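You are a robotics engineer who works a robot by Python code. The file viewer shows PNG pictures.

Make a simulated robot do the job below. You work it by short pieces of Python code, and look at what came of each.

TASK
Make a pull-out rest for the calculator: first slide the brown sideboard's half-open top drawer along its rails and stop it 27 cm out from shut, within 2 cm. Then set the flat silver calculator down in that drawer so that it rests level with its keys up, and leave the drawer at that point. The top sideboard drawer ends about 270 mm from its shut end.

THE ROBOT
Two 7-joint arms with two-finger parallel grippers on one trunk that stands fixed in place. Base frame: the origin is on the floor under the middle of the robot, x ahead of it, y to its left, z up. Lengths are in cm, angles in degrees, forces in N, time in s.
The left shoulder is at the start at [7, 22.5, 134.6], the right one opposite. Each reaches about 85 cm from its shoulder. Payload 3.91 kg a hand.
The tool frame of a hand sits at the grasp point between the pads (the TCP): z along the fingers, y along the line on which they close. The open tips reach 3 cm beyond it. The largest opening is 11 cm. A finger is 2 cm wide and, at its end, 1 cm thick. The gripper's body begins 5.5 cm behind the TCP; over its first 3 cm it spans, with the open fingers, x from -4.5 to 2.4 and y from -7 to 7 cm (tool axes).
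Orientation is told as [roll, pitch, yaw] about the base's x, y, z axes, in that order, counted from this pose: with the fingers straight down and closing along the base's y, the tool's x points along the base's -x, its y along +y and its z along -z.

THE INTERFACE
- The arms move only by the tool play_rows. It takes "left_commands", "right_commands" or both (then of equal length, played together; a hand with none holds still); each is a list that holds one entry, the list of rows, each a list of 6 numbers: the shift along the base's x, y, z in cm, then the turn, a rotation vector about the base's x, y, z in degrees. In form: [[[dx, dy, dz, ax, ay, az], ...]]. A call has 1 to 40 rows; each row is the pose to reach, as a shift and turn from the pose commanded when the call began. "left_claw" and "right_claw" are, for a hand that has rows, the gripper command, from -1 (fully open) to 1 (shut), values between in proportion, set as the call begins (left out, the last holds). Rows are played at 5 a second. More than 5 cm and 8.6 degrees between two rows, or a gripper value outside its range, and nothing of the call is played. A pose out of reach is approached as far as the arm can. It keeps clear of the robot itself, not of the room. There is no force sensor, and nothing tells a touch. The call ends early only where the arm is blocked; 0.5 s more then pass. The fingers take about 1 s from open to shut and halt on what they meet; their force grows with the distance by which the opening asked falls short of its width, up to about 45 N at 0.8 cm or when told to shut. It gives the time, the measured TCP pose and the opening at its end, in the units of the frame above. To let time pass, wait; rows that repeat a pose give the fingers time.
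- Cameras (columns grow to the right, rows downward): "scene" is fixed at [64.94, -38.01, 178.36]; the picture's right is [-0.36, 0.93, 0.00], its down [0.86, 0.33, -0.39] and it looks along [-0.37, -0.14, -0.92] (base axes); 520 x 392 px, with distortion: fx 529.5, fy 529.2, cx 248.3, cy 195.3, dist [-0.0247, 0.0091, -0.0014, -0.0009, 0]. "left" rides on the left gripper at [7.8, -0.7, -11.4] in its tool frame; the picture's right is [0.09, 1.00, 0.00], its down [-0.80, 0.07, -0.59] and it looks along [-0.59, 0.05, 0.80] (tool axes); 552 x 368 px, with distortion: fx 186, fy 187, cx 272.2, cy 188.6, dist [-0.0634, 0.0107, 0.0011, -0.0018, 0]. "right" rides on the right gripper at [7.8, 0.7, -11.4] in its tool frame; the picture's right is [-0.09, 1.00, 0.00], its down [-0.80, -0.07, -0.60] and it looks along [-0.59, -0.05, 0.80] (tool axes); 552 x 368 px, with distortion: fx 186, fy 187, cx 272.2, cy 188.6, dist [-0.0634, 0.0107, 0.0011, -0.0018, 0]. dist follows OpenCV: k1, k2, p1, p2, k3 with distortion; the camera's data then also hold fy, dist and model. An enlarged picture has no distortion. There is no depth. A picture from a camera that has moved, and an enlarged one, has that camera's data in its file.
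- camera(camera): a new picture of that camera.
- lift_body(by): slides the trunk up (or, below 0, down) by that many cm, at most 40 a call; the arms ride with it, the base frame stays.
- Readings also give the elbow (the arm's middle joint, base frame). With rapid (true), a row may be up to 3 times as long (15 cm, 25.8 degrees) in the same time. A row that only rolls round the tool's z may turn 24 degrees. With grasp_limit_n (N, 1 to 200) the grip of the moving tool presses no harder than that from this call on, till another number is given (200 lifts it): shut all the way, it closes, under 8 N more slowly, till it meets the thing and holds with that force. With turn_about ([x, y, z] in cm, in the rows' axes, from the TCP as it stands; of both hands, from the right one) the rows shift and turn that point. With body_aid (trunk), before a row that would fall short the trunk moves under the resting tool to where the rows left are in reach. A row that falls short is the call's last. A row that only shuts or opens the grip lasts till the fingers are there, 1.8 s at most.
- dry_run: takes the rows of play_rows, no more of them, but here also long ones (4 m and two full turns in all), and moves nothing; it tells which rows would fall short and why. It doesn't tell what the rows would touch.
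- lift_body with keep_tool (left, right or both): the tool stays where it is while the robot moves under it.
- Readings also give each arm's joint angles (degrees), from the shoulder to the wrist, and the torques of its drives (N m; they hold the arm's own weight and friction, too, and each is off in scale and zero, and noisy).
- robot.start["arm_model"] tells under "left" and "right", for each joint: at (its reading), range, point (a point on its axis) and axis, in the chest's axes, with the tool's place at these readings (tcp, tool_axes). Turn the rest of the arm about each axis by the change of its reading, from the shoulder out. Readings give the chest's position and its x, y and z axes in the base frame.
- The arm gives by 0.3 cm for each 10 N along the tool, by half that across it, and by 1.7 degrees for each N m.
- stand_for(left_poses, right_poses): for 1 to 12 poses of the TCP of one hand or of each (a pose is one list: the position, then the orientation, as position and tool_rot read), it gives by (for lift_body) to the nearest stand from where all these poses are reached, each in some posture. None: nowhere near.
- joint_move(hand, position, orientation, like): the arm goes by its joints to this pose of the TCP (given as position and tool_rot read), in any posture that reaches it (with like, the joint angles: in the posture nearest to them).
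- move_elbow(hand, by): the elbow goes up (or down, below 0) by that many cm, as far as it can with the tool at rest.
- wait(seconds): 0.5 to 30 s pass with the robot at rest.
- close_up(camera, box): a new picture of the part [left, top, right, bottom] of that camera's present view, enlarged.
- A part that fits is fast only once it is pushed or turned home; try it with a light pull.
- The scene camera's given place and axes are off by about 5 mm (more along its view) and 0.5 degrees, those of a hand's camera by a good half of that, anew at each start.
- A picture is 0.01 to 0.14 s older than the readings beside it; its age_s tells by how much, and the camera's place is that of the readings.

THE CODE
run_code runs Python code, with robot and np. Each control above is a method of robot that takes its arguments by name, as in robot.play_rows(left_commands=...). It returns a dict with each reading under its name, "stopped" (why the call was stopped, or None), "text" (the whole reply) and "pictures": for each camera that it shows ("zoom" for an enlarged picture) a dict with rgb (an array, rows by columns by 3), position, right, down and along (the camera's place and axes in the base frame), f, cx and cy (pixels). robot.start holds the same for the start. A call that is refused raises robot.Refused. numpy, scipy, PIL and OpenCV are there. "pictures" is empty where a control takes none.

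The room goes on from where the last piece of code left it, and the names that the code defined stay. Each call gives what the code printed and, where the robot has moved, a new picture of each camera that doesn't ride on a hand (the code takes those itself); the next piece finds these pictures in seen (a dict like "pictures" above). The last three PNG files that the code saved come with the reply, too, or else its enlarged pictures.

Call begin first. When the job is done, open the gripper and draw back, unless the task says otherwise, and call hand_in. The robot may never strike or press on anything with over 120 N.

Request:
begin()

```text
The code runs in /workdir/runs/start0.
time_s: 0.0
left_position: [44.38, -2.72, 97.55]
left_tool_rot: [0.1, 0.0, 0.0]
left_grip_width: 11.0
left_joint angles: [14.9, -6.8, -37.0, 93.9, 10.5, -110.0, 27.5]
left_joint torques: [10.7, -7.08, 0.92, 8.03, 0.14, -0.01, -0.1]
left_elbow: [16.14, 18.03, 106.25]
right_position: [35.68, -36.81, 107.57]
right_tool_rot: [0.1, 0.0, 0.1]
right_grip_width: 10.99
right_joint angles: [-16.3, 120.9, -1.0, 126.3, -57.1, 12.8, 134.4]
right_joint torques: [10.33, 8.84, 5.63, -2.11, -0.04, 0.03, 0.11]
right_elbow: [13.22, -48.27, 149.16]
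trunk travel left (down, up): [-84.1, 9.9]
chest position: [0.45, -0.33, 134.58]
chest axes: [[1.0, 0.0, -0.0031], [0.0, 1.0, 0.002], [0.0031, -0.002, 1.0]]
at 0 s; pictures: scene
```

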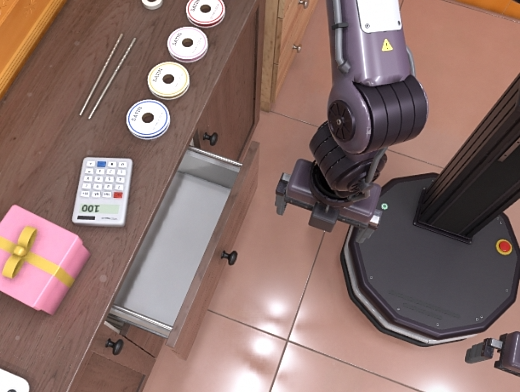

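```python
from PIL import Image
print(robot.start.keys())
for k,v in robot.start.items():
    if k not in('pictures','text'): print(k,v)
p=robot.start['pictures']['scene']
print({k:v for k,v in p.items() if k!='rgb'})
def save(p,name,s=1):
    im=Image.fromarray(p['rgb'])
    if s!=1: im=im.resize((int(im.width*s),int(im.height*s)),Image.LANCZOS)
    im.save(name)
save(p,'scene.png',2)
L=robot.camera(camera='left')['pictures']['left']; save(L,'left.png',2)
R=robot.camera(camera='right')['pictures']['right']; save(R,'right.png',2)
print({k:v for k,v in L.items() if k!='rgb'})
print({k:v for k,v in R.items() if k!='rgb'})
```

```text
dict_keys(['stopped', 'text', 'time_s', 'left_position', 'left_tool_rot', 'left_grip_width', 'left_joint angles', 'left_joint torques', 'left_elbow', 'right_position', 'right_tool_rot', 'right_grip_width', 'right_joint angles', 'right_joint torques', 'right_elbow', 'trunk travel left (down, up)', 'chest position', 'chest axes', 'pictures', 'arm_model'])
stopped None
time_s 0.0
left_position [44.38, -2.72, 97.55]
left_tool_rot [0.1, 0.0, 0.0]
left_grip_width 11.0
left_joint angles [14.9, -6.8, -37.0, 93.9, 10.5, -110.0, 27.5]
left_joint torques [10.7, -7.08, 0.92, 8.03, 0.14, -0.01, -0.1]
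left_elbow [16.14, 18.03, 106.25]
right_position [35.68, -36.81, 107.57]
right_tool_rot [0.1, 0.0, 0.1]
right_grip_width 10.99
right_joint angles [-16.3, 120.9, -1.0, 126.3, -57.1, 12.8, 134.4]
right_joint torques [10.33, 8.84, 5.63, -2.11, -0.04, 0.03, 0.11]
right_elbow [13.22, -48.27, 149.16]
trunk travel left (down, up) [-84.1, 9.9]
chest position [0.45, -0.33, 134.58]
chest axes [[1.0, 0.0, -0.0031], [0.0, 1.0, 0.002], [0.0031, -0.002, 1.0]]
arm_model {'left': {'at': [14.85, -6.81, -36.98, 93.91, 10.5, -110.01, 27.5], 'range': [[-66.0, 170.0], [-23.0, 147.0], [-147.0, 147.0], [2.0, 144.0], [-84.0, 84.0], [-115.0, 115.0], [-172.0, 172.0]], 'point': [[6.59, 15.77, 0.01], [6.59, 22.77, -0.01], [8.91, 21.68, -8.63], [15.82, 17.96, -28.21], [37.35, 0.9, -20.35], [43.58, -2.34, -17.74], [43.61, -2.36, -23.24]], 'axis': [[0.0, -1.0, 0.002], [0.9658, 0.0005, 0.2593], [-0.2575, 0.1204, 0.9587], [-0.6056, -0.7933, -0.063], [-0.3082, 0.1608, 0.9376], [-0.4617, -0.887, 0.0003], [-0.005, 0.003, 1.0]], 'slides': [False, False, False, False, False, False, False], 'tcp': [43.68, -2.4, -36.74], 'tool_axes': [[-1.0, 0.0, -0.005], [0.0, 1.0, -0.003], [0.005, -0.003, -1.0]]}, 'right': {'at': [-16.26, 120.92, -0.99, 126.33, -57.06, 12.78, 134.42], 'range': [[-66.0, 170.0], [-23.0, 147.0], [-147.0, 147.0], [2.0, 144.0], [-84.0, 84.0], [-115.0, 115.0], [-172.0, 172.0]], 'point': [[6.59, -15.23, 0.07], [6.59, -22.23, 0.08], [7.87, -29.94, 4.54], [12.77, -47.96, 14.37], [33.69, -35.1, -0.23], [34.89, -36.3, -7.54], [34.92, -36.32, -13.04]], 'axis': [[0.0, -1.0, 0.002], [-0.9609, 0.0006, 0.277], [0.1423, -0.8569, 0.4955], [0.2542, 0.5155, 0.8183], [0.6815, -0.6959, 0.2267], [0.7142, 0.7, 0.0017], [0.0051, -0.0028, -1.0]], 'slides': [False, False, False, False, False, False, False], 'tcp': [34.99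, -36.35, -26.54], 'tool_axes': [[-1.0, 0.0, -0.0051], [0.0, 1.0, -0.0028], [0.0051, -0.0028, -1.0]]}}
{'position': array([ 64.94, -38.01, 178.36]), 'right': array([-0.3617,  0.9323,  0.    ]), 'down': array([ 0.8571,  0.3325, -0.3934]), 'along': array([-0.3667, -0.1423, -0.9194]), 'f': 529.5, 'cx': 248.3, 'cy': 195.3, 'fy': 529.2, 'dist': array([-0.0247,  0.0091, -0.0014, -0.0009,  0.    ]), 'model': 'radial', 'age_s': 0.038}
{'position': array([ 36.43,  -3.57, 108.85]), 'right': array([-0.0886,  0.996 ,  0.0019]), 'down': array([0.8014, 0.0701, 0.5939]), 'along': array([ 0.5914,  0.0541, -0.8045]), 'f': 186.0, 'cx': 272.2, 'cy': 188.6, 'fy': 187.0, 'dist': array([-0.0634,  0.0107,  0.0011, -0.0018,  0.    ]), 'model': 'radial', 'age_s': 0.022}
{'position': array([ 27.91, -36.04, 118.88]), 'right': array([8.750e-02, 9.961e-01, 8.000e-04]), 'down': array([ 0.8008, -0.0708,  0.5948]), 'along': array([ 0.5926, -0.0514, -0.8039]), 'f': 186.0, 'cx': 272.2, 'cy': 188.6, 'fy': 187.0, 'dist': array([-0.0634,  0.0107,  0.0011, -0.0018,  0.    ]), 'model': 'radial', 'age_s': 0.033}
at 0 s; pictures: scene.png, left.png, right.png
```

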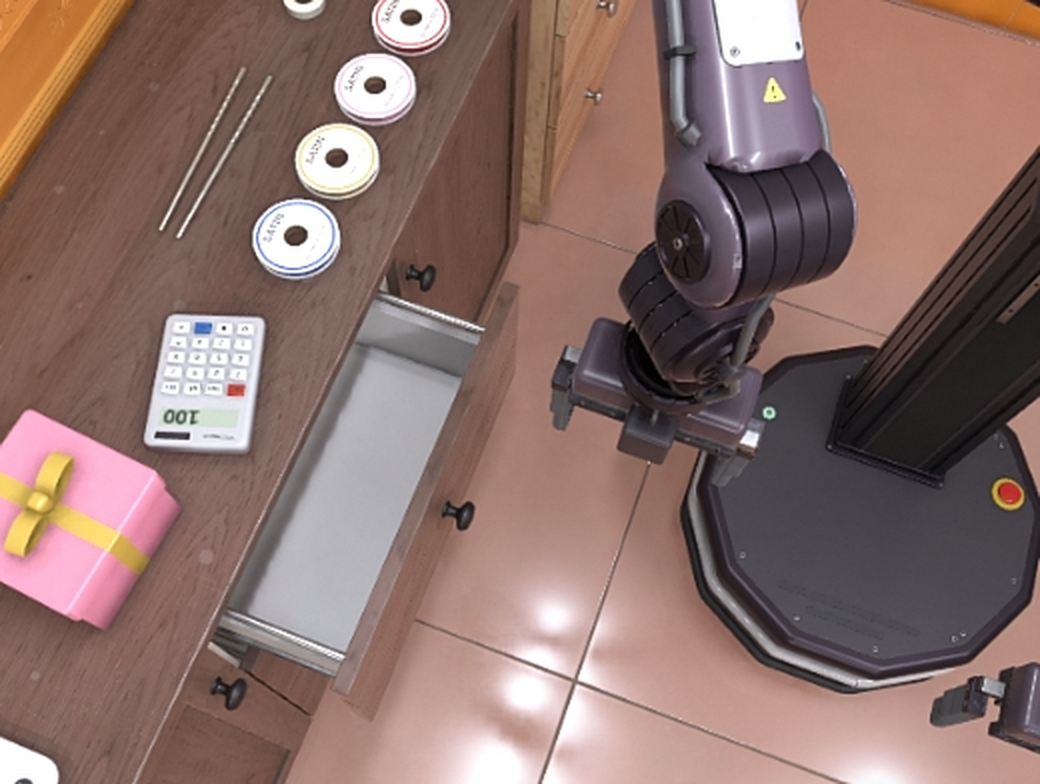

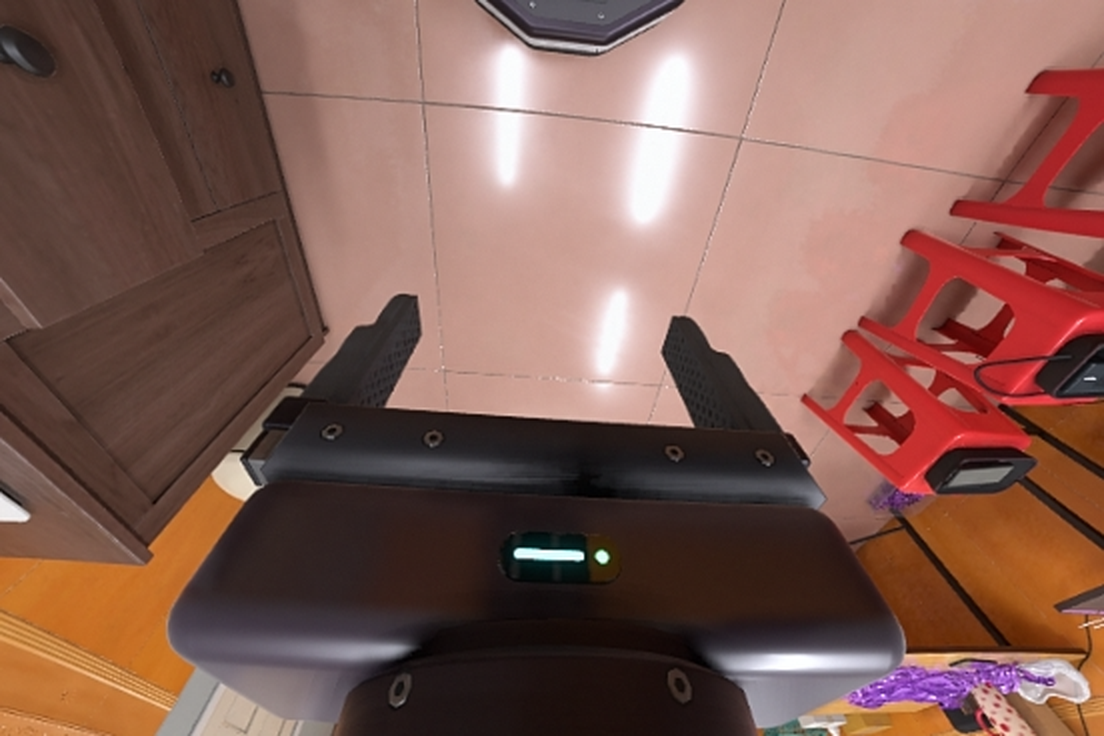

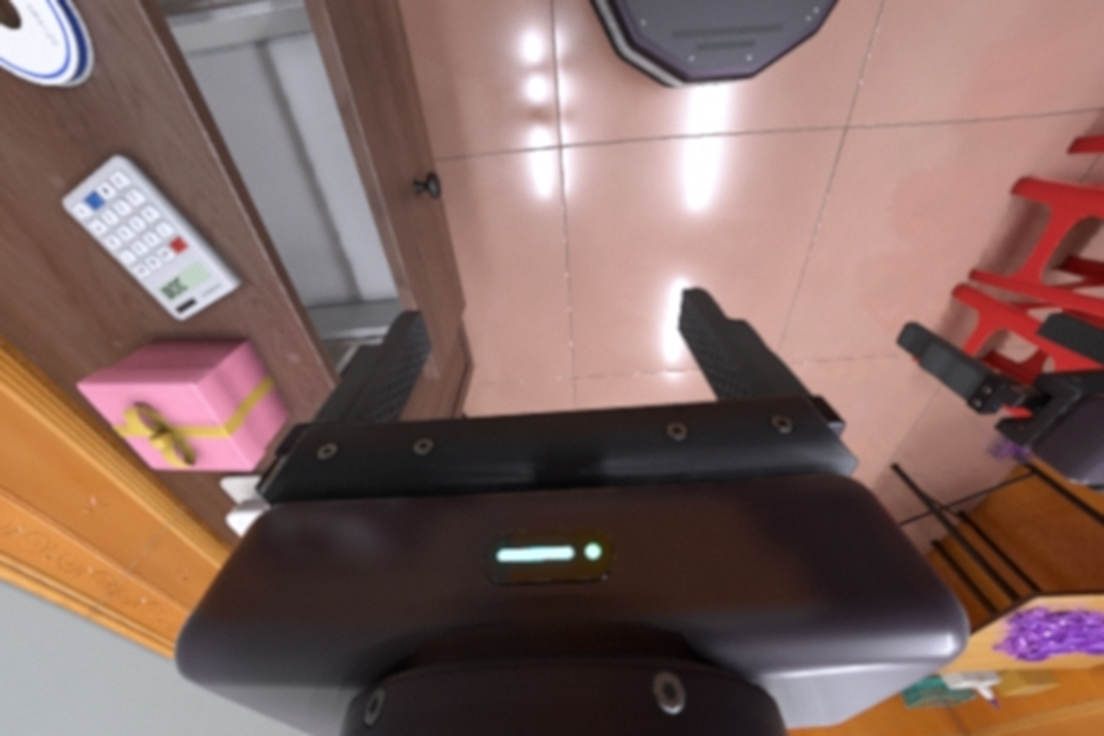

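```python
import cv2
from scipy.spatial.transform import Rotation as Rot
np.set_printoptions(precision=2,suppress=True)
def K(p): return np.array([[p['f'],0,p['cx']],[0,p.get('fy',p['f']),p['cy']],[0,0,1.]])
def D(p):
    d=p.get('dist',None)
    return np.zeros(5) if d is None else np.array(d,float)
def RM(p): return np.array([p['right'],p['down'],p['along']],float)
def ray(p,uv):
    n=cv2.undistortPointsIter(np.array([[uv]],float),K(p),D(p),None,None,(3,100,1e-9))[0,0]
    d=RM(p).T@np.array([n[0],n[1],1]); return np.array(p['position'],float),d/np.linalg.norm(d)
def onz(p,uv,z):
    o,d=ray(p,uv); return o+d*(z-o[2])/d[2]
def onplane(p,uv,p0,n):
    o,d=ray(p,uv); return o+d*((np.array(p0)-o)@n)/(d@n)
def proj(p,X):
    X=np.atleast_2d(np.array(X,float)); c=(X-p['position'])@RM(p).T
    return cv2.projectPoints(c,np.zeros(3),np.zeros(3),K(p),D(p))[0][:,0].squeeze()
def tri(*obs):
    A=np.zeros((3,3));b=np.zeros(3);rs=[]
    for p,uv in obs:
        o,d=ray(p,uv);M=np.eye(3)-np.outer(d,d);A+=M;b+=M@o;rs.append((o,M))
    X=np.linalg.solve(A,b)
    return X,np.array([np.linalg.norm(M@(X-o)) for o,M in rs])
S0=robot.start['pictures']['scene'];L0=L;R0=R
for nm,a,b in [('knob',(465/2,515/2),(433/2,185/2)),('calc red',(236/2,390/2),(178/2,245/2)),('calc blue',(203/2,328/2),(94/2,200/2)),('c1',(146/2,447/2),(181/2,320/2)),('c2',(249/2,452/2),(241/2,282/2))]:
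    print(nm,tri((S0,a),(R0,b)))
print(tri((S0,(465/2,515/2)),(R0,(433/2,185/2)),(L0,(27/2,52/2))))
Z1=robot.close_up(camera='scene',box=[60,120,280,380])['pictures']['zoom']
print({k:v for k,v in Z1.items() if k!='rgb'},Z1['rgb'].shape)
save(Z1,'z1.png')
```

```text
knob (array([ 34.85, -52.81,  63.1 ]), array([0.89, 0.89]))
calc red (array([ 35.31, -77.86,  78.98]), array([0.52, 0.52]))
calc blue (array([ 29.92, -84.73,  78.25]), array([0.42, 0.42]))
c1 (array([ 44.09, -83.42,  79.17]), array([0.42, 0.42]))
c2 (array([ 40.6 , -73.93,  77.94]), array([0.54, 0.54]))
(array([ 34.98, -52.61,  64.44]), array([0.86, 1.  , 0.2 ]))
{'position': array([ 64.94, -38.01, 178.36]), 'right': array([-0.36,  0.93,  0.  ]), 'down': array([ 0.86,  0.33, -0.39]), 'along': array([-0.37, -0.14, -0.92]), 'f': 792.8, 'cx': 377.7, 'cy': 112.8, 'age_s': 0.038} (392, 520, 3)
at 0 s; pictures: z1.png
```

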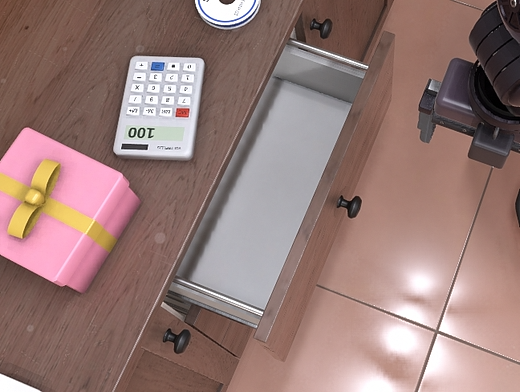

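```python
def zoom(cam,box,name=None,s=2):
    z=robot.close_up(camera=cam,box=list(box))['pictures']['zoom']
    if name: save(z,name,s)
    return z
Zc=zoom('scene',[50,148,160,231],'zc.png')
Za=zoom('scene',[80,280,210,378],'za.png')
Zb=zoom('scene',[160,110,290,208],'zb.png')
```

```text
at 0 s; pictures: zc.png, za.png, zb.png
```

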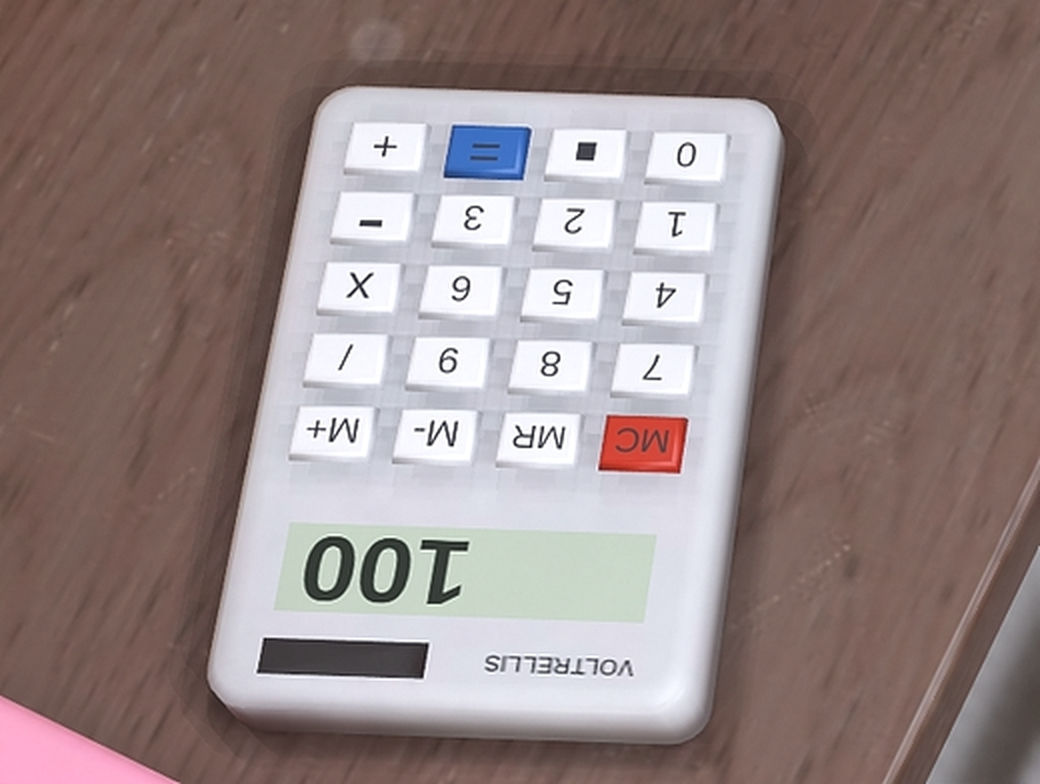

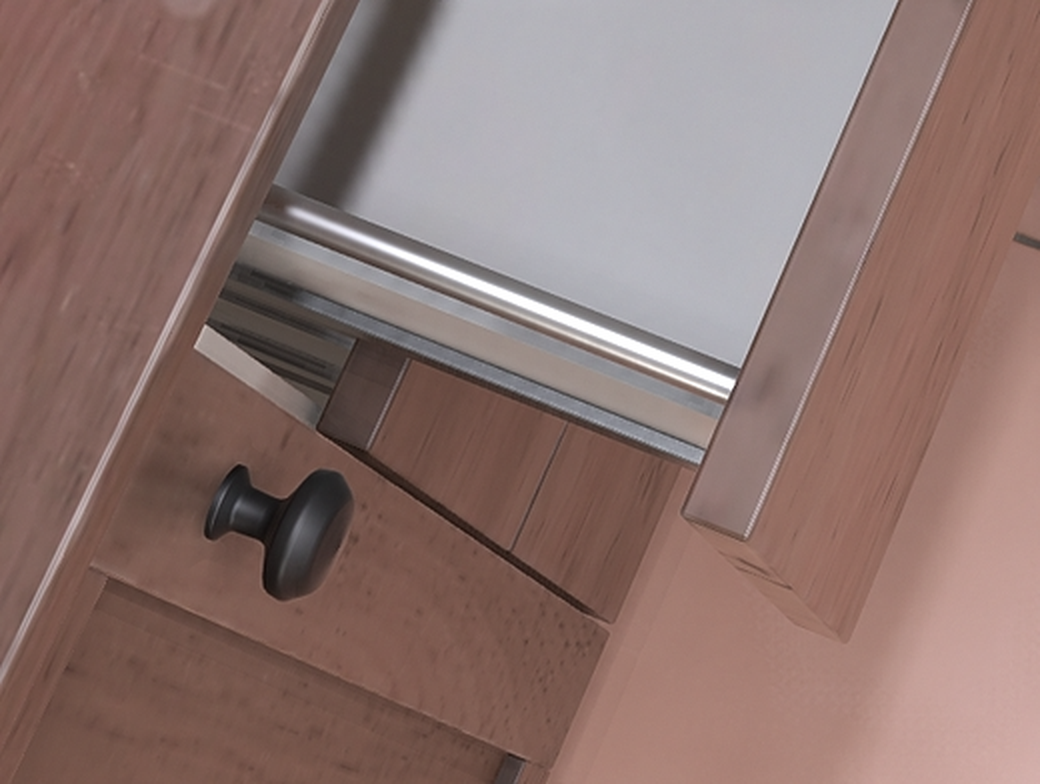

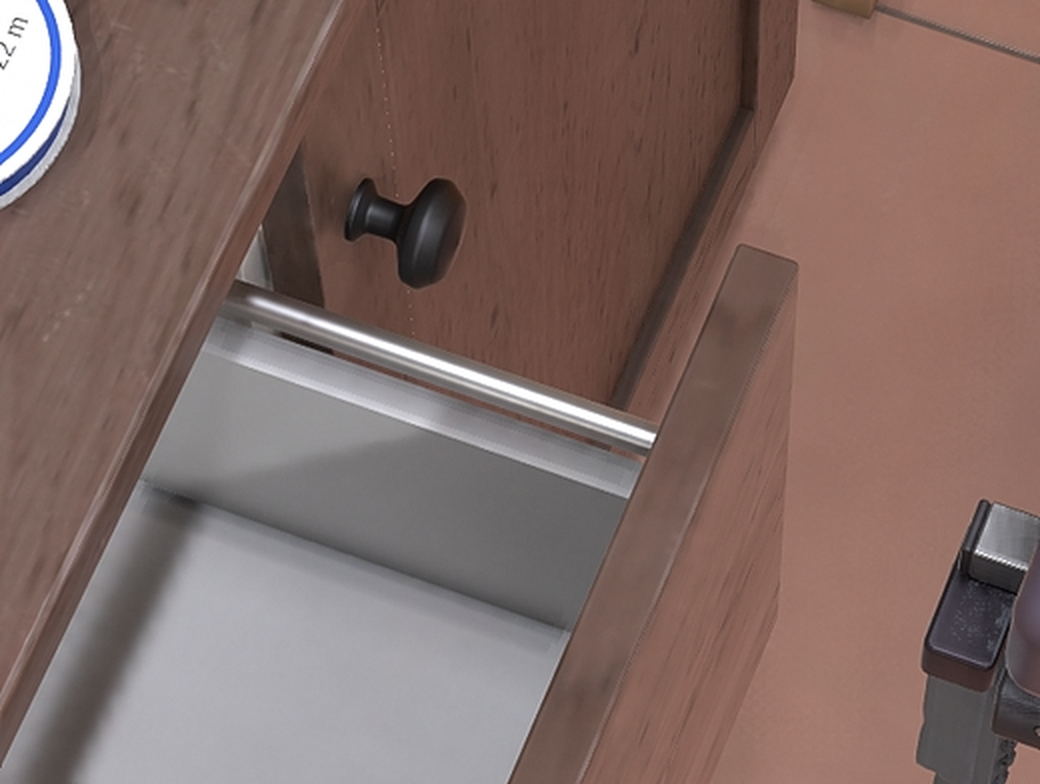

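```python
Rbase=np.diag([-1.,1,-1])
def eul2R(e): return Rot.from_euler('xyz',e,degrees=True).as_matrix()@Rbase
def R2eul(Rm): return Rot.from_matrix(Rm@Rbase).as_euler('xyz',degrees=True)
def Rv(ax,deg): return Rot.from_rotvec(np.array(ax,float)/np.linalg.norm(ax)*np.radians(deg)).as_matrix()
cmd={h:[np.array(robot.start[h+'_position'],float),eul2R(robot.start[h+'_tool_rot'])] for h in('left','right')}
last=robot.start
def show(r,hs=('left','right')):
    for h in hs:
        if h+'_position' in r: print(h,r[h+'_position'],r[h+'_tool_rot'],'w',r[h+'_grip_width'],'q',r[h+'_joint angles'],'el',r[h+'_elbow'],'tq',r[h+'_joint torques'])
    print('t',r.get('time_s'),'stopped',r['stopped'],'chest',r.get('chest position'))
def rows_to(h,pos,Rm=None,step=2.5,astep=5,hold=0,ease=True):
    p0,Rc=cmd[h]
    if Rm is None: Rm=Rc
    d=np.array(pos,float)-p0; rv=np.degrees(Rot.from_matrix(Rm@Rc.T).as_rotvec())
    n=int(max(1,np.ceil(np.linalg.norm(d)/step),np.ceil(np.linalg.norm(rv)/astep)))
    n=min(n,40-hold)
    s=np.arange(1,n+1)/n
    if ease and n>=4: s=0.5*s+0.5*(0.5-0.5*np.cos(np.pi*s))
    rows=[list(map(float,np.r_[d*t,rv*t])) for t in s]
    rows+= [rows[-1]]*hold
    return rows,Rm
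def dry(h,pos,Rm=None,**k):
    rows,_=rows_to(h,pos,Rm,**k)
    r=robot.dry_run(**{h+'_commands':[rows]}); print(r['text']); return r
def sync(r,hs=('left','right')):
    for h in hs:
        cmd[h]=[np.array(r[h+'_position'],float),eul2R(r[h+'_tool_rot'])]
def go(h,pos,Rm=None,claw=None,step=2.5,astep=5,hold=0,ease=True,**kw):
    global last
    rows,Rm=rows_to(h,pos,Rm,step,astep,hold,ease)
    a={h+'_commands':[rows]}
    if claw is not None: a[h+'_claw']=claw
    r=robot.play_rows(**a,**kw); last=r
    if r['stopped']: sync(r,(h,)); print(r['text'])
    else: cmd[h]=[np.array(pos,float),Rm]
    show(r,(h,)); return r
def cam(c,name=None,s=2):
    p=robot.camera(camera=c)['pictures'][c]
    if name: save(p,name,s)
    return p
def Rside(tilt,yaw=0): # fingers toward -y, tilted down by tilt, camera on top
    return Rv([0,0,1],yaw)@Rv([1,0,0],-(90-tilt))@Rv([0,0,1],90)@Rbase
print(Rside(30),R2eul(Rside(30)))
for t in (10,30,45):
  e=list(R2eul(Rside(t)))
  print(t,robot.stand_for(right_poses=[[35,-53,64]+e,[35,-39,64]+e,[35,-32,64]+e])['text'])
e=list(R2eul(Rside(20)))
print(robot.stand_for(left_poses=[[45,-15,80]+e])['text'])
dry('left',[45,-10,92],Rside(25))
dry('right',[35,-36,100],Rside(45))
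```

```text
[[-0.   -1.    0.  ]
 [-0.5   0.   -0.87]
 [ 0.87 -0.   -0.5 ]] [-0. 60. 90.]
10 by: None
30 by: -10.0
45 by: -20.0
by: -20.0
left hand would fall short: row 2, 3, 4, 5, 6, 7, 8, 9, 10, 11, 12, 13, 14, 15, 16, 17, 18, 19, 20, 21, 22 (row 2: the arm would meet the robot's body; short by 0.4 cm and 5.0 degrees; another posture of the arm reaches the last pose; with body_aid the robot looks for a place from which the rows are in reach)
right hand would fall short: row 17, 18, 19, 20 (row 17: joint 1, 2 at its end (1 is at the shoulder); short by 0.6 cm and 5.0 degrees; the last pose is in reach with the trunk moved by 5.0 cm; with body_aid the robot looks for a place from which the rows are in reach)
at 0 s; pictures: scene
```

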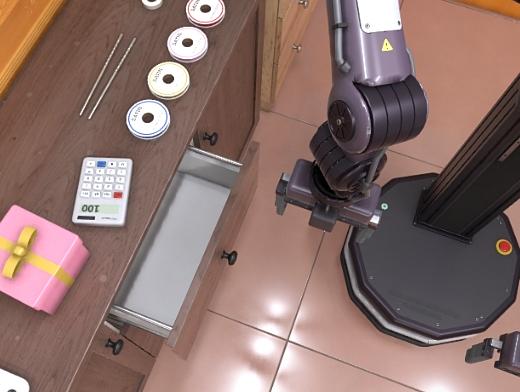

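```python
from scipy.optimize import least_squares
AM=robot.start['arm_model']
CH=np.array(robot.start['chest position'],float); CA=np.array(robot.start['chest axes'],float).T
def fk(h,q,dz=0,full=False):
    m=AM[h];Rm=np.eye(3);t=np.zeros(3);pts=[]
    for i in range(7):
        a=np.array(m['axis'][i]);p=np.array(m['point'][i])
        pts.append(Rm@p+t)
        Ri=Rv(a,q[i]-m['at'][i]); t=t+Rm@(p-Ri@p); Rm=Rm@Ri
    tcp=Rm@np.array(m['tcp'])+t; T=Rm@np.array(m['tool_axes']).T
    off=CH+[0,0,dz]
    if full: return CA@tcp+off,CA@T,np.array(pts)@CA.T+off
    return CA@tcp+off,CA@T
def margin(h,q):
    rg=np.array(AM[h]['range']);return np.minimum(q-rg[:,0],rg[:,1]-q)
def ik(h,pos,Rm,q0,dz=0,w=0.002,mid=0.0):
    rg=np.array(AM[h]['range']);q0=np.clip(q0,rg[:,0]+.1,rg[:,1]-.1)
    def f(q):
        p,T=fk(h,q,dz)
        return np.r_[p-pos,np.degrees(Rot.from_matrix(T@Rm.T).as_rotvec())*.5,w*(q-q0),mid*np.maximum(0,35-margin(h,q))]
    s=least_squares(f,q0,bounds=(rg[:,0],rg[:,1]),max_nfev=60)
    return s.x,np.linalg.norm(s.fun[:6])
def iks(h,pos,Rm,dz,n=10,seed=0):
    rg=np.array(AM[h]['range']);rs=np.random.RandomState(seed);out=[]
    for i in range(n):
        q,e=ik(h,np.array(pos,float),Rm,rs.uniform(rg[:,0],rg[:,1])*.7,dz,w=0.0003,mid=0.01)
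        if e<0.3 and not any(np.abs(q-o).max()<25 for o in out): out.append(q)
    return out
print(fk('right',robot.start['right_joint angles'],full=True))
import time
t0=time.time()
for dz in(-20,-35):
  for t in (30,45):
    for y in(-53,-36):
        for q in iks('right',[35,y,64],Rside(t),dz,n=6):
            print(dz,t,y,q.round(0),'m',margin('right',q).min().round(0),'el',fk('right',q,dz,True)[2][3].round(0))
print(time.time()-t0)
```

```text
(array([ 35.33, -36.65, 107.83]), array([[-1.,  0.,  0.],
       [ 0.,  1., -0.],
       [-0., -0., -1.]]), array([[  7.04, -15.56, 134.6 ],
       [  7.04, -22.56, 134.6 ],
       [  8.34, -30.28, 139.03],
       [ 13.27, -48.32, 148.8 ],
       [ 34.15, -35.45, 134.15],
       [ 35.31, -36.63, 126.84],
       [ 35.32, -36.64, 121.34]]))
-20 30 -53 [ 14.  55. -52.  79. -50. -87.  -1.] m 28.0 el [ 13. -46.  97.]
-20 30 -53 [  6.  52. -57.  79.  50. -87. -88.] m 28.0 el [ 10. -45.  95.]
-20 30 -36 [  16.   43.  -65.   90.   -1. -109.  -37.] m 6.0 el [ 14. -42.  93.]
-20 30 -36 [  -2.  -16.    1.   76.   84.  -13. -163.] m 0.0 el [  8. -14.  86.]
-20 45 -53 [ -4.  56. -25.  87. -42. -77. -20.] m 38.0 el [  8. -47.  97.]
-20 45 -53 [ 19. -23.  58.  87.  46. -17. 164.] m 0.0 el [ 17. -12.  88.]
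-20 45 -53 [-15.  49. -16.  90.  -3. -80. -60.] m 35.0 el [  4. -45.  95.]
-20 45 -36 [  1.  44. -43.  98.  -1. -99. -46.] m 16.0 el [  9. -42.  92.]
-35 30 -53 [ -22.   63.   -9.  112.   -1. -101.  -60.] m 14.0 el [  4. -49.  86.]
-35 30 -53 [  7. -18.  30. 106.  67. -18. 158.] m 5.0 el [ 12. -14.  71.]
-35 45 -53 [ 104.   69. -140.  106.  -84.  -40.   46.] m 0.0 el [ 19. -50. 101.]
-35 45 -53 [ 17. -18.  38. 108.  74. -32. 144.] m 5.0 el [ 17. -14.  72.]
-35 45 -53 [-27.  45.  11. 114.   2. -95. -84.] m 20.0 el [ -1. -44.  80.]
2.6417367458343506
at 0 s; pictures: none, as the robot has not moved
```

```python
q0=np.array(robot.start['right_joint angles'])
q1,e=ik('right',np.array([35,-45,92.]),Rside(45),np.array([-4,56,-25,87,-42,-77,-20.]),0,mid=0.01);print(q1,e)
for s in np.linspace(0,1,9):
    p,T,P=fk('right',q0+(q1-q0)*s,0,True);print(p.round(0),'wr',P[5].round(0),'el',P[3].round(0))
for pos,Rm in [([50,-8,95],Rside(20)),([55,-5,95],Rside(20,-20)),([55,-5,100],Rside(30,-20))]:
    for q in iks('left',pos,Rm,0,n=10):
        print(pos,q.round(0),'m',margin('left',q).min().round(0),'el',fk('left',q,0,True)[2][3].round(0))
```

```text
[-17.24  43.69  -5.74 109.12 -27.25 -98.22 -45.54] 0.005495945209617002
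[ 35. -37. 108.] wr [ 35. -37. 127.] el [ 13. -48. 149.]
[ 40. -37. 106.] wr [ 36. -37. 124.] el [ 12. -51. 144.]
[ 43. -38. 105.] wr [ 36. -38. 122.] el [ 11. -52. 140.]
[ 46. -40. 103.] wr [ 36. -38. 119.] el [  9. -53. 135.]
[ 47. -43. 102.] wr [ 36. -37. 116.] el [  8. -52. 130.]
[ 46. -45. 100.] wr [ 36. -37. 114.] el [  6. -51. 125.]
[ 43. -46.  97.] wr [ 35. -35. 111.] el [  5. -49. 121.]
[ 40. -46.  95.] wr [ 35. -34. 108.] el [  4. -47. 117.]
[ 35. -45.  92.] wr [ 35. -32. 105.] el [  2. -43. 113.]
[50, -8, 95] [  55.   26.  -90.   72.  -19.   31. -137.] m 35.0 el [ 30.  34. 119.]
[50, -8, 95] [ 27.  -0. -12.  55. -77. -13. 172.] m 0.0 el [ 22.  22. 109.]
[50, -8, 95] [ 78. -23. 145.  52.  83. -28. -50.] m 0.0 el [ 34.  12. 127.]
[55, -5, 95] [  67.    7. -114.   34.   -8.   72. -129.] m 30.0 el [ 34.  24. 122.]
[55, -5, 95] [ 51. -15.  65.  14. -42. -95.  95.] m 8.0 el [ 31.  17. 117.]
[55, -5, 100] [  78.   14. -112.   53.  -25.   58. -135.] m 35.0 el [ 36.  28. 128.]
[55, -5, 100] [ 71.  -4. -83.  13. -80.  48. 172.] m 0.0 el [ 35.  18. 125.]
[55, -5, 100] [ 56. -12.  52.  11. -80. -89. 138.] m 4.0 el [ 32.  18. 119.]
[55, -5, 100] [ 68. -20.  56.  11.  80. -88.  -8.] m 3.0 el [ 34.  14. 125.]
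at 0 s; pictures: none, as the robot has not moved
```

```python
def jm(h,pos,Rm,like):
    global last
    r=robot.joint_move(hand=h,position=list(map(float,pos)),orientation=list(map(float,R2eul(Rm))),like=list(map(float,like)));last=r
    if r['stopped']: sync(r,(h,));print(r['text'])
    else: cmd[h]=[np.array(pos,float),Rm]
    show(r,(h,));return r
r=jm('right',[35,-45,92],Rside(45),q1)
R1=cam('right','right.png')
r=jm('left',[55,-2,100],Rside(25,-20),[70,14,-112,50,-20,60,-135])
L1=cam('left','left.png')
show(r)
```

```text
right [34.98, -45.16, 91.89] [-0.3, 44.8, 89.8] w 10.99 q [-17.5, 43.2, -4.7, 109.5, -30.2, -98.3, -43.3] el [2.12, -42.84, 112.93] tq [6.03, 7.34, 5.66, 5.88, 0.32, -0.42, 0.05]
t 4.0 stopped None chest [0.32, -0.21, 134.54]
left [55.04, -1.93, 100.01] [0.8, 65.0, 70.7] w 11.0 q [77.7, 18.7, -114.5, 54.6, -16.7, 63.0, -131.2] el [35.11, 30.51, 127.48] tq [18.96, -0.69, 6.8, -0.86, 1.27, 0.67, -0.12]
t 9.1 stopped None chest [0.45, -0.25, 134.56]
left [55.04, -1.93, 100.01] [0.8, 65.0, 70.7] w 11.0 q [77.7, 18.7, -114.5, 54.6, -16.7, 63.0, -131.2] el [35.11, 30.51, 127.48] tq [18.96, -0.69, 6.8, -0.86, 1.27, 0.67, -0.12]
right [34.97, -45.18, 91.9] [-0.2, 44.8, 89.8] w 10.99 q [-17.8, 43.3, -4.5, 109.5, -30.2, -98.1, -43.2] el [2.21, -42.86, 113.15] tq [6.91, 7.53, 5.21, 6.12, 0.46, -0.52, 0.1]
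t 9.1 stopped None chest [0.45, -0.25, 134.56]
at 9 s; pictures: scene, right.png, left.png
```

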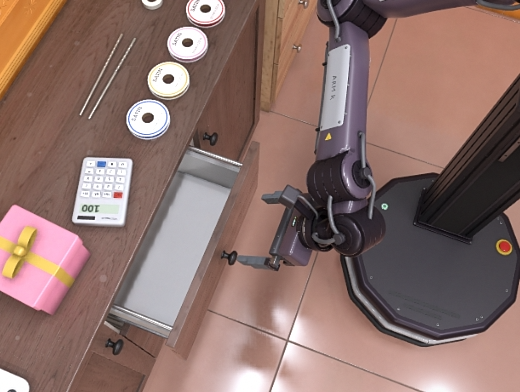

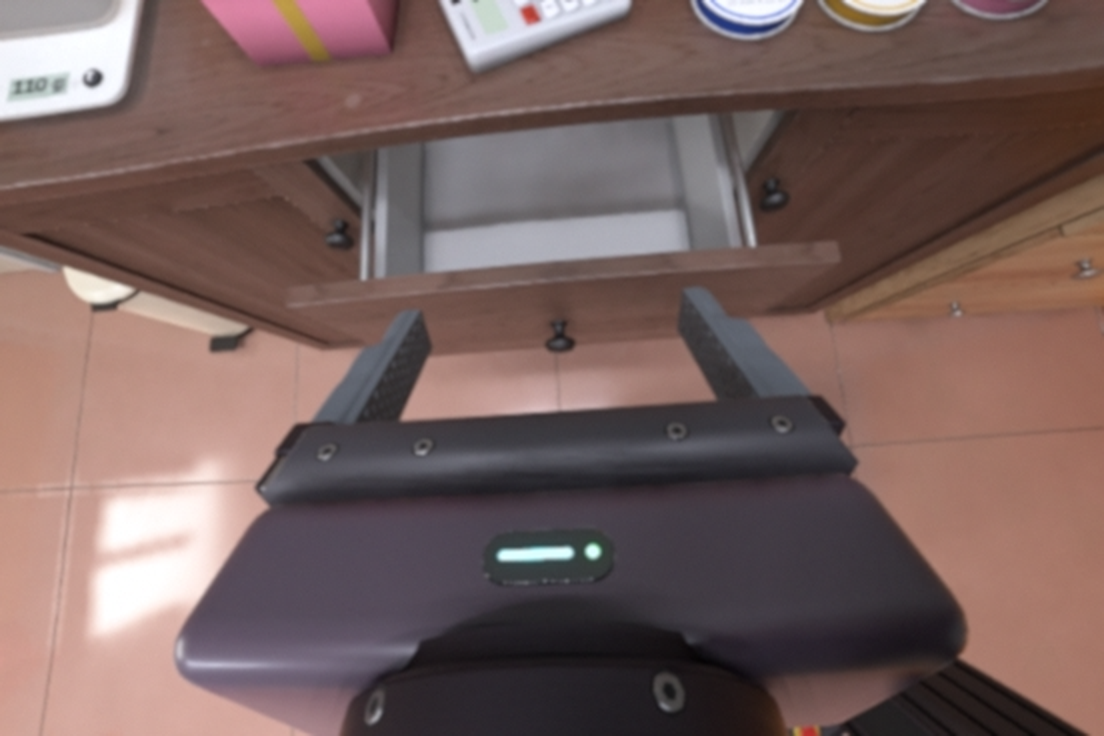

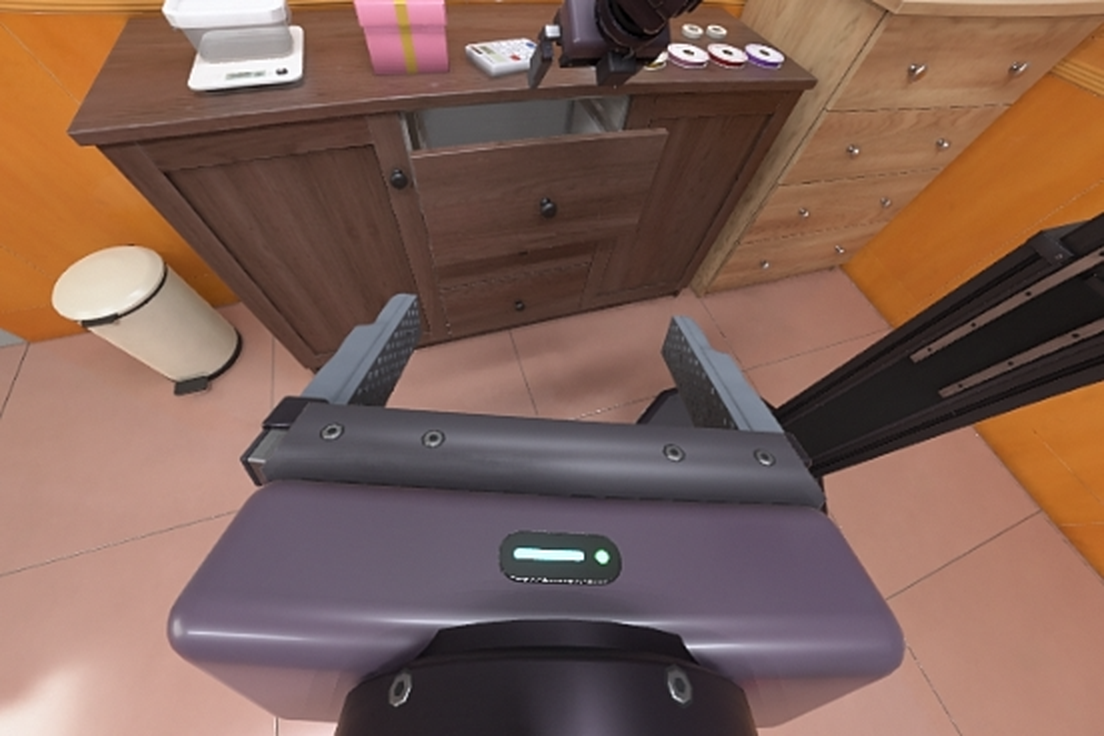

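```python
ZL1=zoom('left',[180,35,345,145],'zl1.png')
ZR1=zoom('right',[135,60,315,180],'zr1.png')
ZR2=zoom('right',[260,60,440,180],'zr2.png')
Zk=zoom('scene',[185,225,272,290])
```

```text
at 9 s; pictures: zl1.png, zr1.png, zr2.png
```

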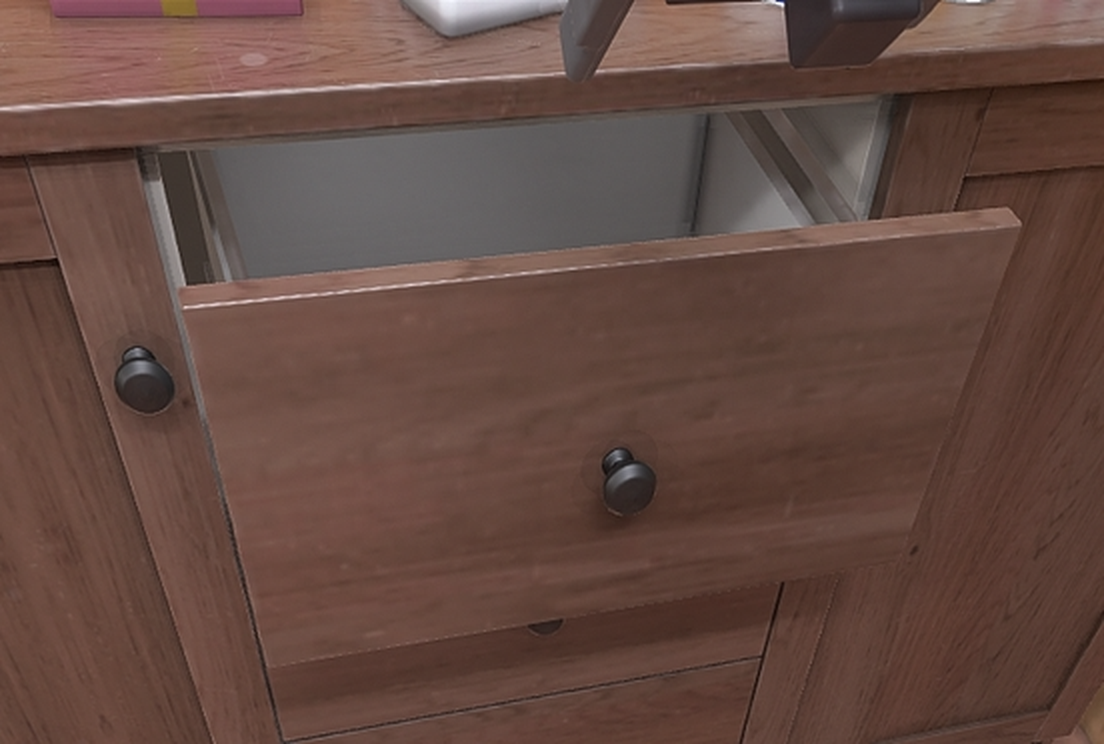

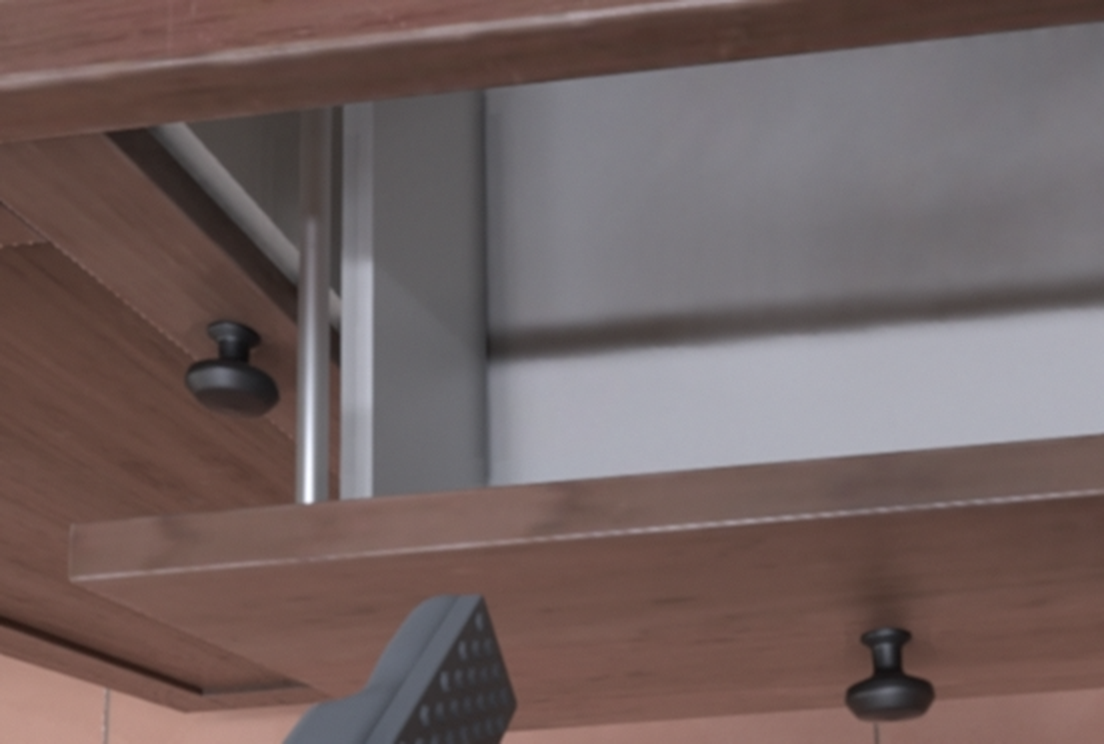

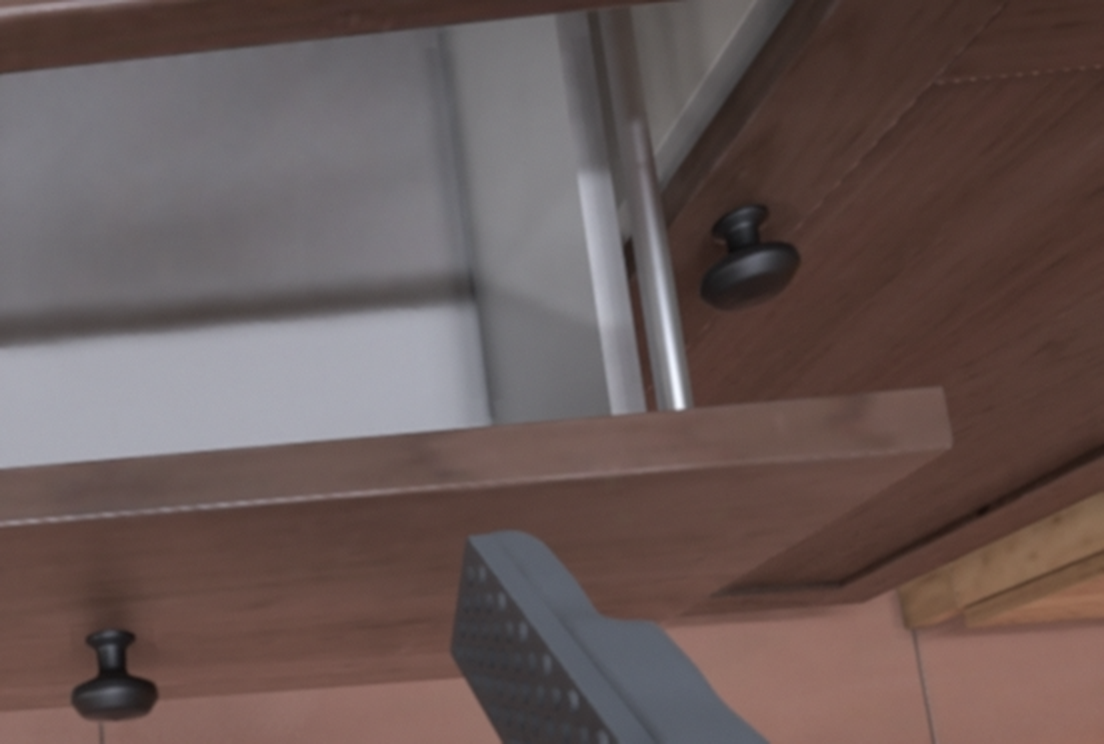

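```python
save(Zk,'zk.png',2)
```

```text
at 9 s; pictures: zk.png
```

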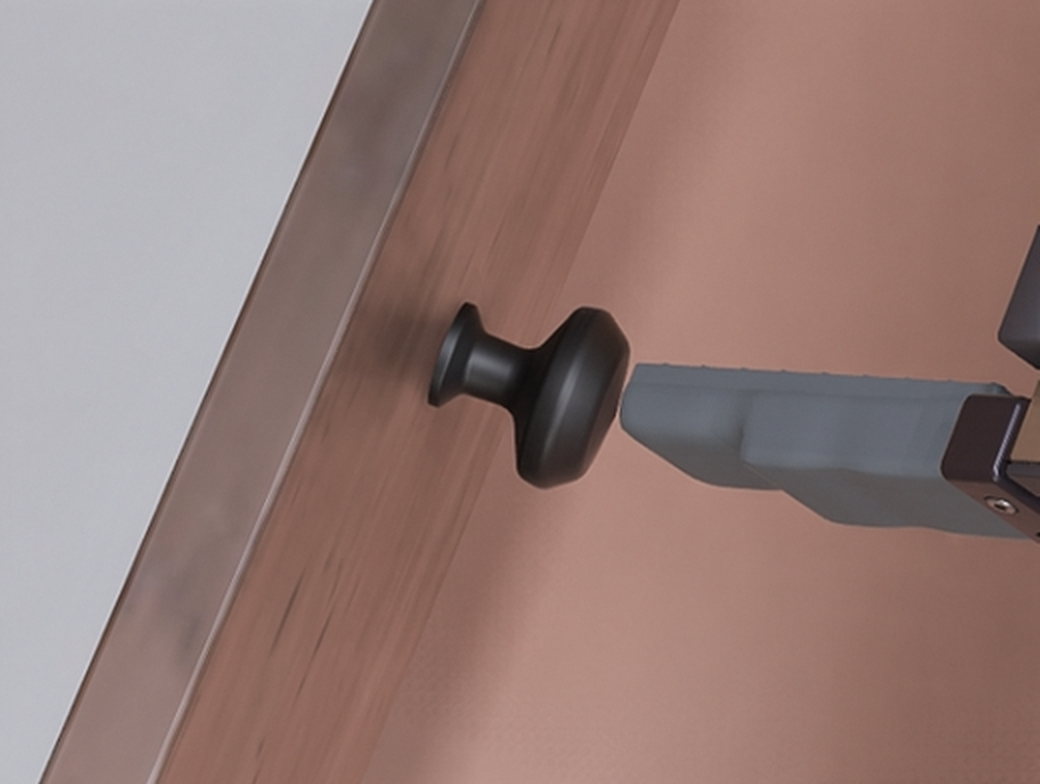

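```python
def h2(u,v): return ((u+.5)/2-.5,(v+.5)/2-.5)
obs={
'knob':[(Zk,h2(568,398)),(ZL1,h2(629,487)),(ZR1,h2(890,695)),(ZR2,h2(114,696))],
'knobA':[(Za,h2(305,535)),(ZL1,h2(145,385)),(ZR1,h2(232,386))],
'knobB':[(Zb,h2(429,234)),(ZR2,h2(750,274))],
'FA':[(Za,h2(748,538)),(ZL1,h2(184,308)),(ZR1,h2(72,580))],
'FB':[(Zb,h2(797,264)),(ZL1,h2(1020,225)),(ZR2,h2(950,449))],
'FAb':[(Za,h2(683,513)),(ZL1,h2(179,289)),(ZR1,h2(71,525))],
'FBb':[(Zb,h2(741,244)),(ZL1,h2(1008,208)),(ZR2,h2(941,387))],
'FAlow':[(Za,h2(847,641)),(ZL1,h2(270,668))],
'FBlow':[(Zb,h2(778,622)),(ZL1,h2(905,560))],
'knobbase':[(Zk,h2(452,354)),(ZR1,h2(886,638)),(ZR2,h2(110,639))],
'knobAbase':[(Za,h2(226,502)),(ZR1,h2(234,334))],
'knobBbase':[(Zb,h2(360,209)),(ZR2,h2(740,222))],
}
for k,o in obs.items(): print(k,*tri(*o))
```

```text
knob [ 34.78 -52.67  65.14] [0.76 0.25 0.4  0.43]
knobA [ 61.23 -68.25  64.71] [0.45 0.46 0.38]
knobB [  6.74 -69.5   61.87] [0.61 0.61]
FA [ 57.95 -55.19  76.79] [0.45 0.37 0.38]
FB [ 11.62 -55.25  76.78] [0.74 0.12 0.77]
FAb [ 57.99 -56.86  76.78] [0.44 0.4  0.37]
FBb [ 11.53 -56.98  76.77] [0.69 0.13 0.69]
FAlow [ 57.89 -55.84  52.74] [0.37 0.37]
FBlow [ 11.5  -55.73  53.21] [0.71 0.71]
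knobbase [ 34.56 -55.71  61.96] [0.5  0.25 0.25]
knobAbase [ 61.66 -70.93  63.81] [0.17 0.17]
knobBbase [  6.76 -71.9   61.91] [0.56 0.56]
at 9 s; pictures: none, as the robot has not moved
```

```python
def lift(by,keep=None):
    global last,DZ
    r=robot.lift_body(by=by,**({'keep_tool':keep} if keep else {}));last=r
    for h in('left','right'):
        if keep in(h,'both'): continue
        cmd[h][0]=cmd[h][0]+[0,0,by]
    if r['stopped']: sync(r);print(r['text'])
    DZ=r['chest position'][2]-CH[2]
    show(r);return r
r=lift(-18)
print(cmd)
R2=cam('right','right.png');L2=cam('left','left.png')
ZL2=zoom('left',[165,15,375,155],'zl2.png')
```

```text
left [54.92, -1.91, 82.23] [0.8, 65.0, 70.7] w 11.0 q [77.3, 18.6, -113.3, 54.2, -19.3, 63.0, -133.2] el [34.85, 30.42, 109.55] tq [18.35, -0.89, 7.48, -1.22, 1.32, 0.76, -0.11]
right [35.17, -45.1, 73.82] [-0.2, 44.8, 89.7] w 10.99 q [-18.0, 44.0, -5.4, 109.6, -27.1, -97.8, -45.2] el [2.23, -43.24, 95.27] tq [7.29, 7.95, 5.05, 5.92, 0.47, -0.43, 0.13]
t 11.8 stopped None chest [0.53, -0.17, 116.67]
{'left': [array([55., -2., 82.]), array([[-0.14, -0.94, -0.31],
       [-0.4 ,  0.34, -0.85],
       [ 0.91, -0.  , -0.42]])], 'right': [array([ 35., -45.,  74.]), array([[-0.  , -1.  ,  0.  ],
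       [-0.71,  0.  , -0.71],
       [ 0.71, -0.  , -0.71]])]}
at 12 s; pictures: scene, right.png, left.png, zl2.png
```

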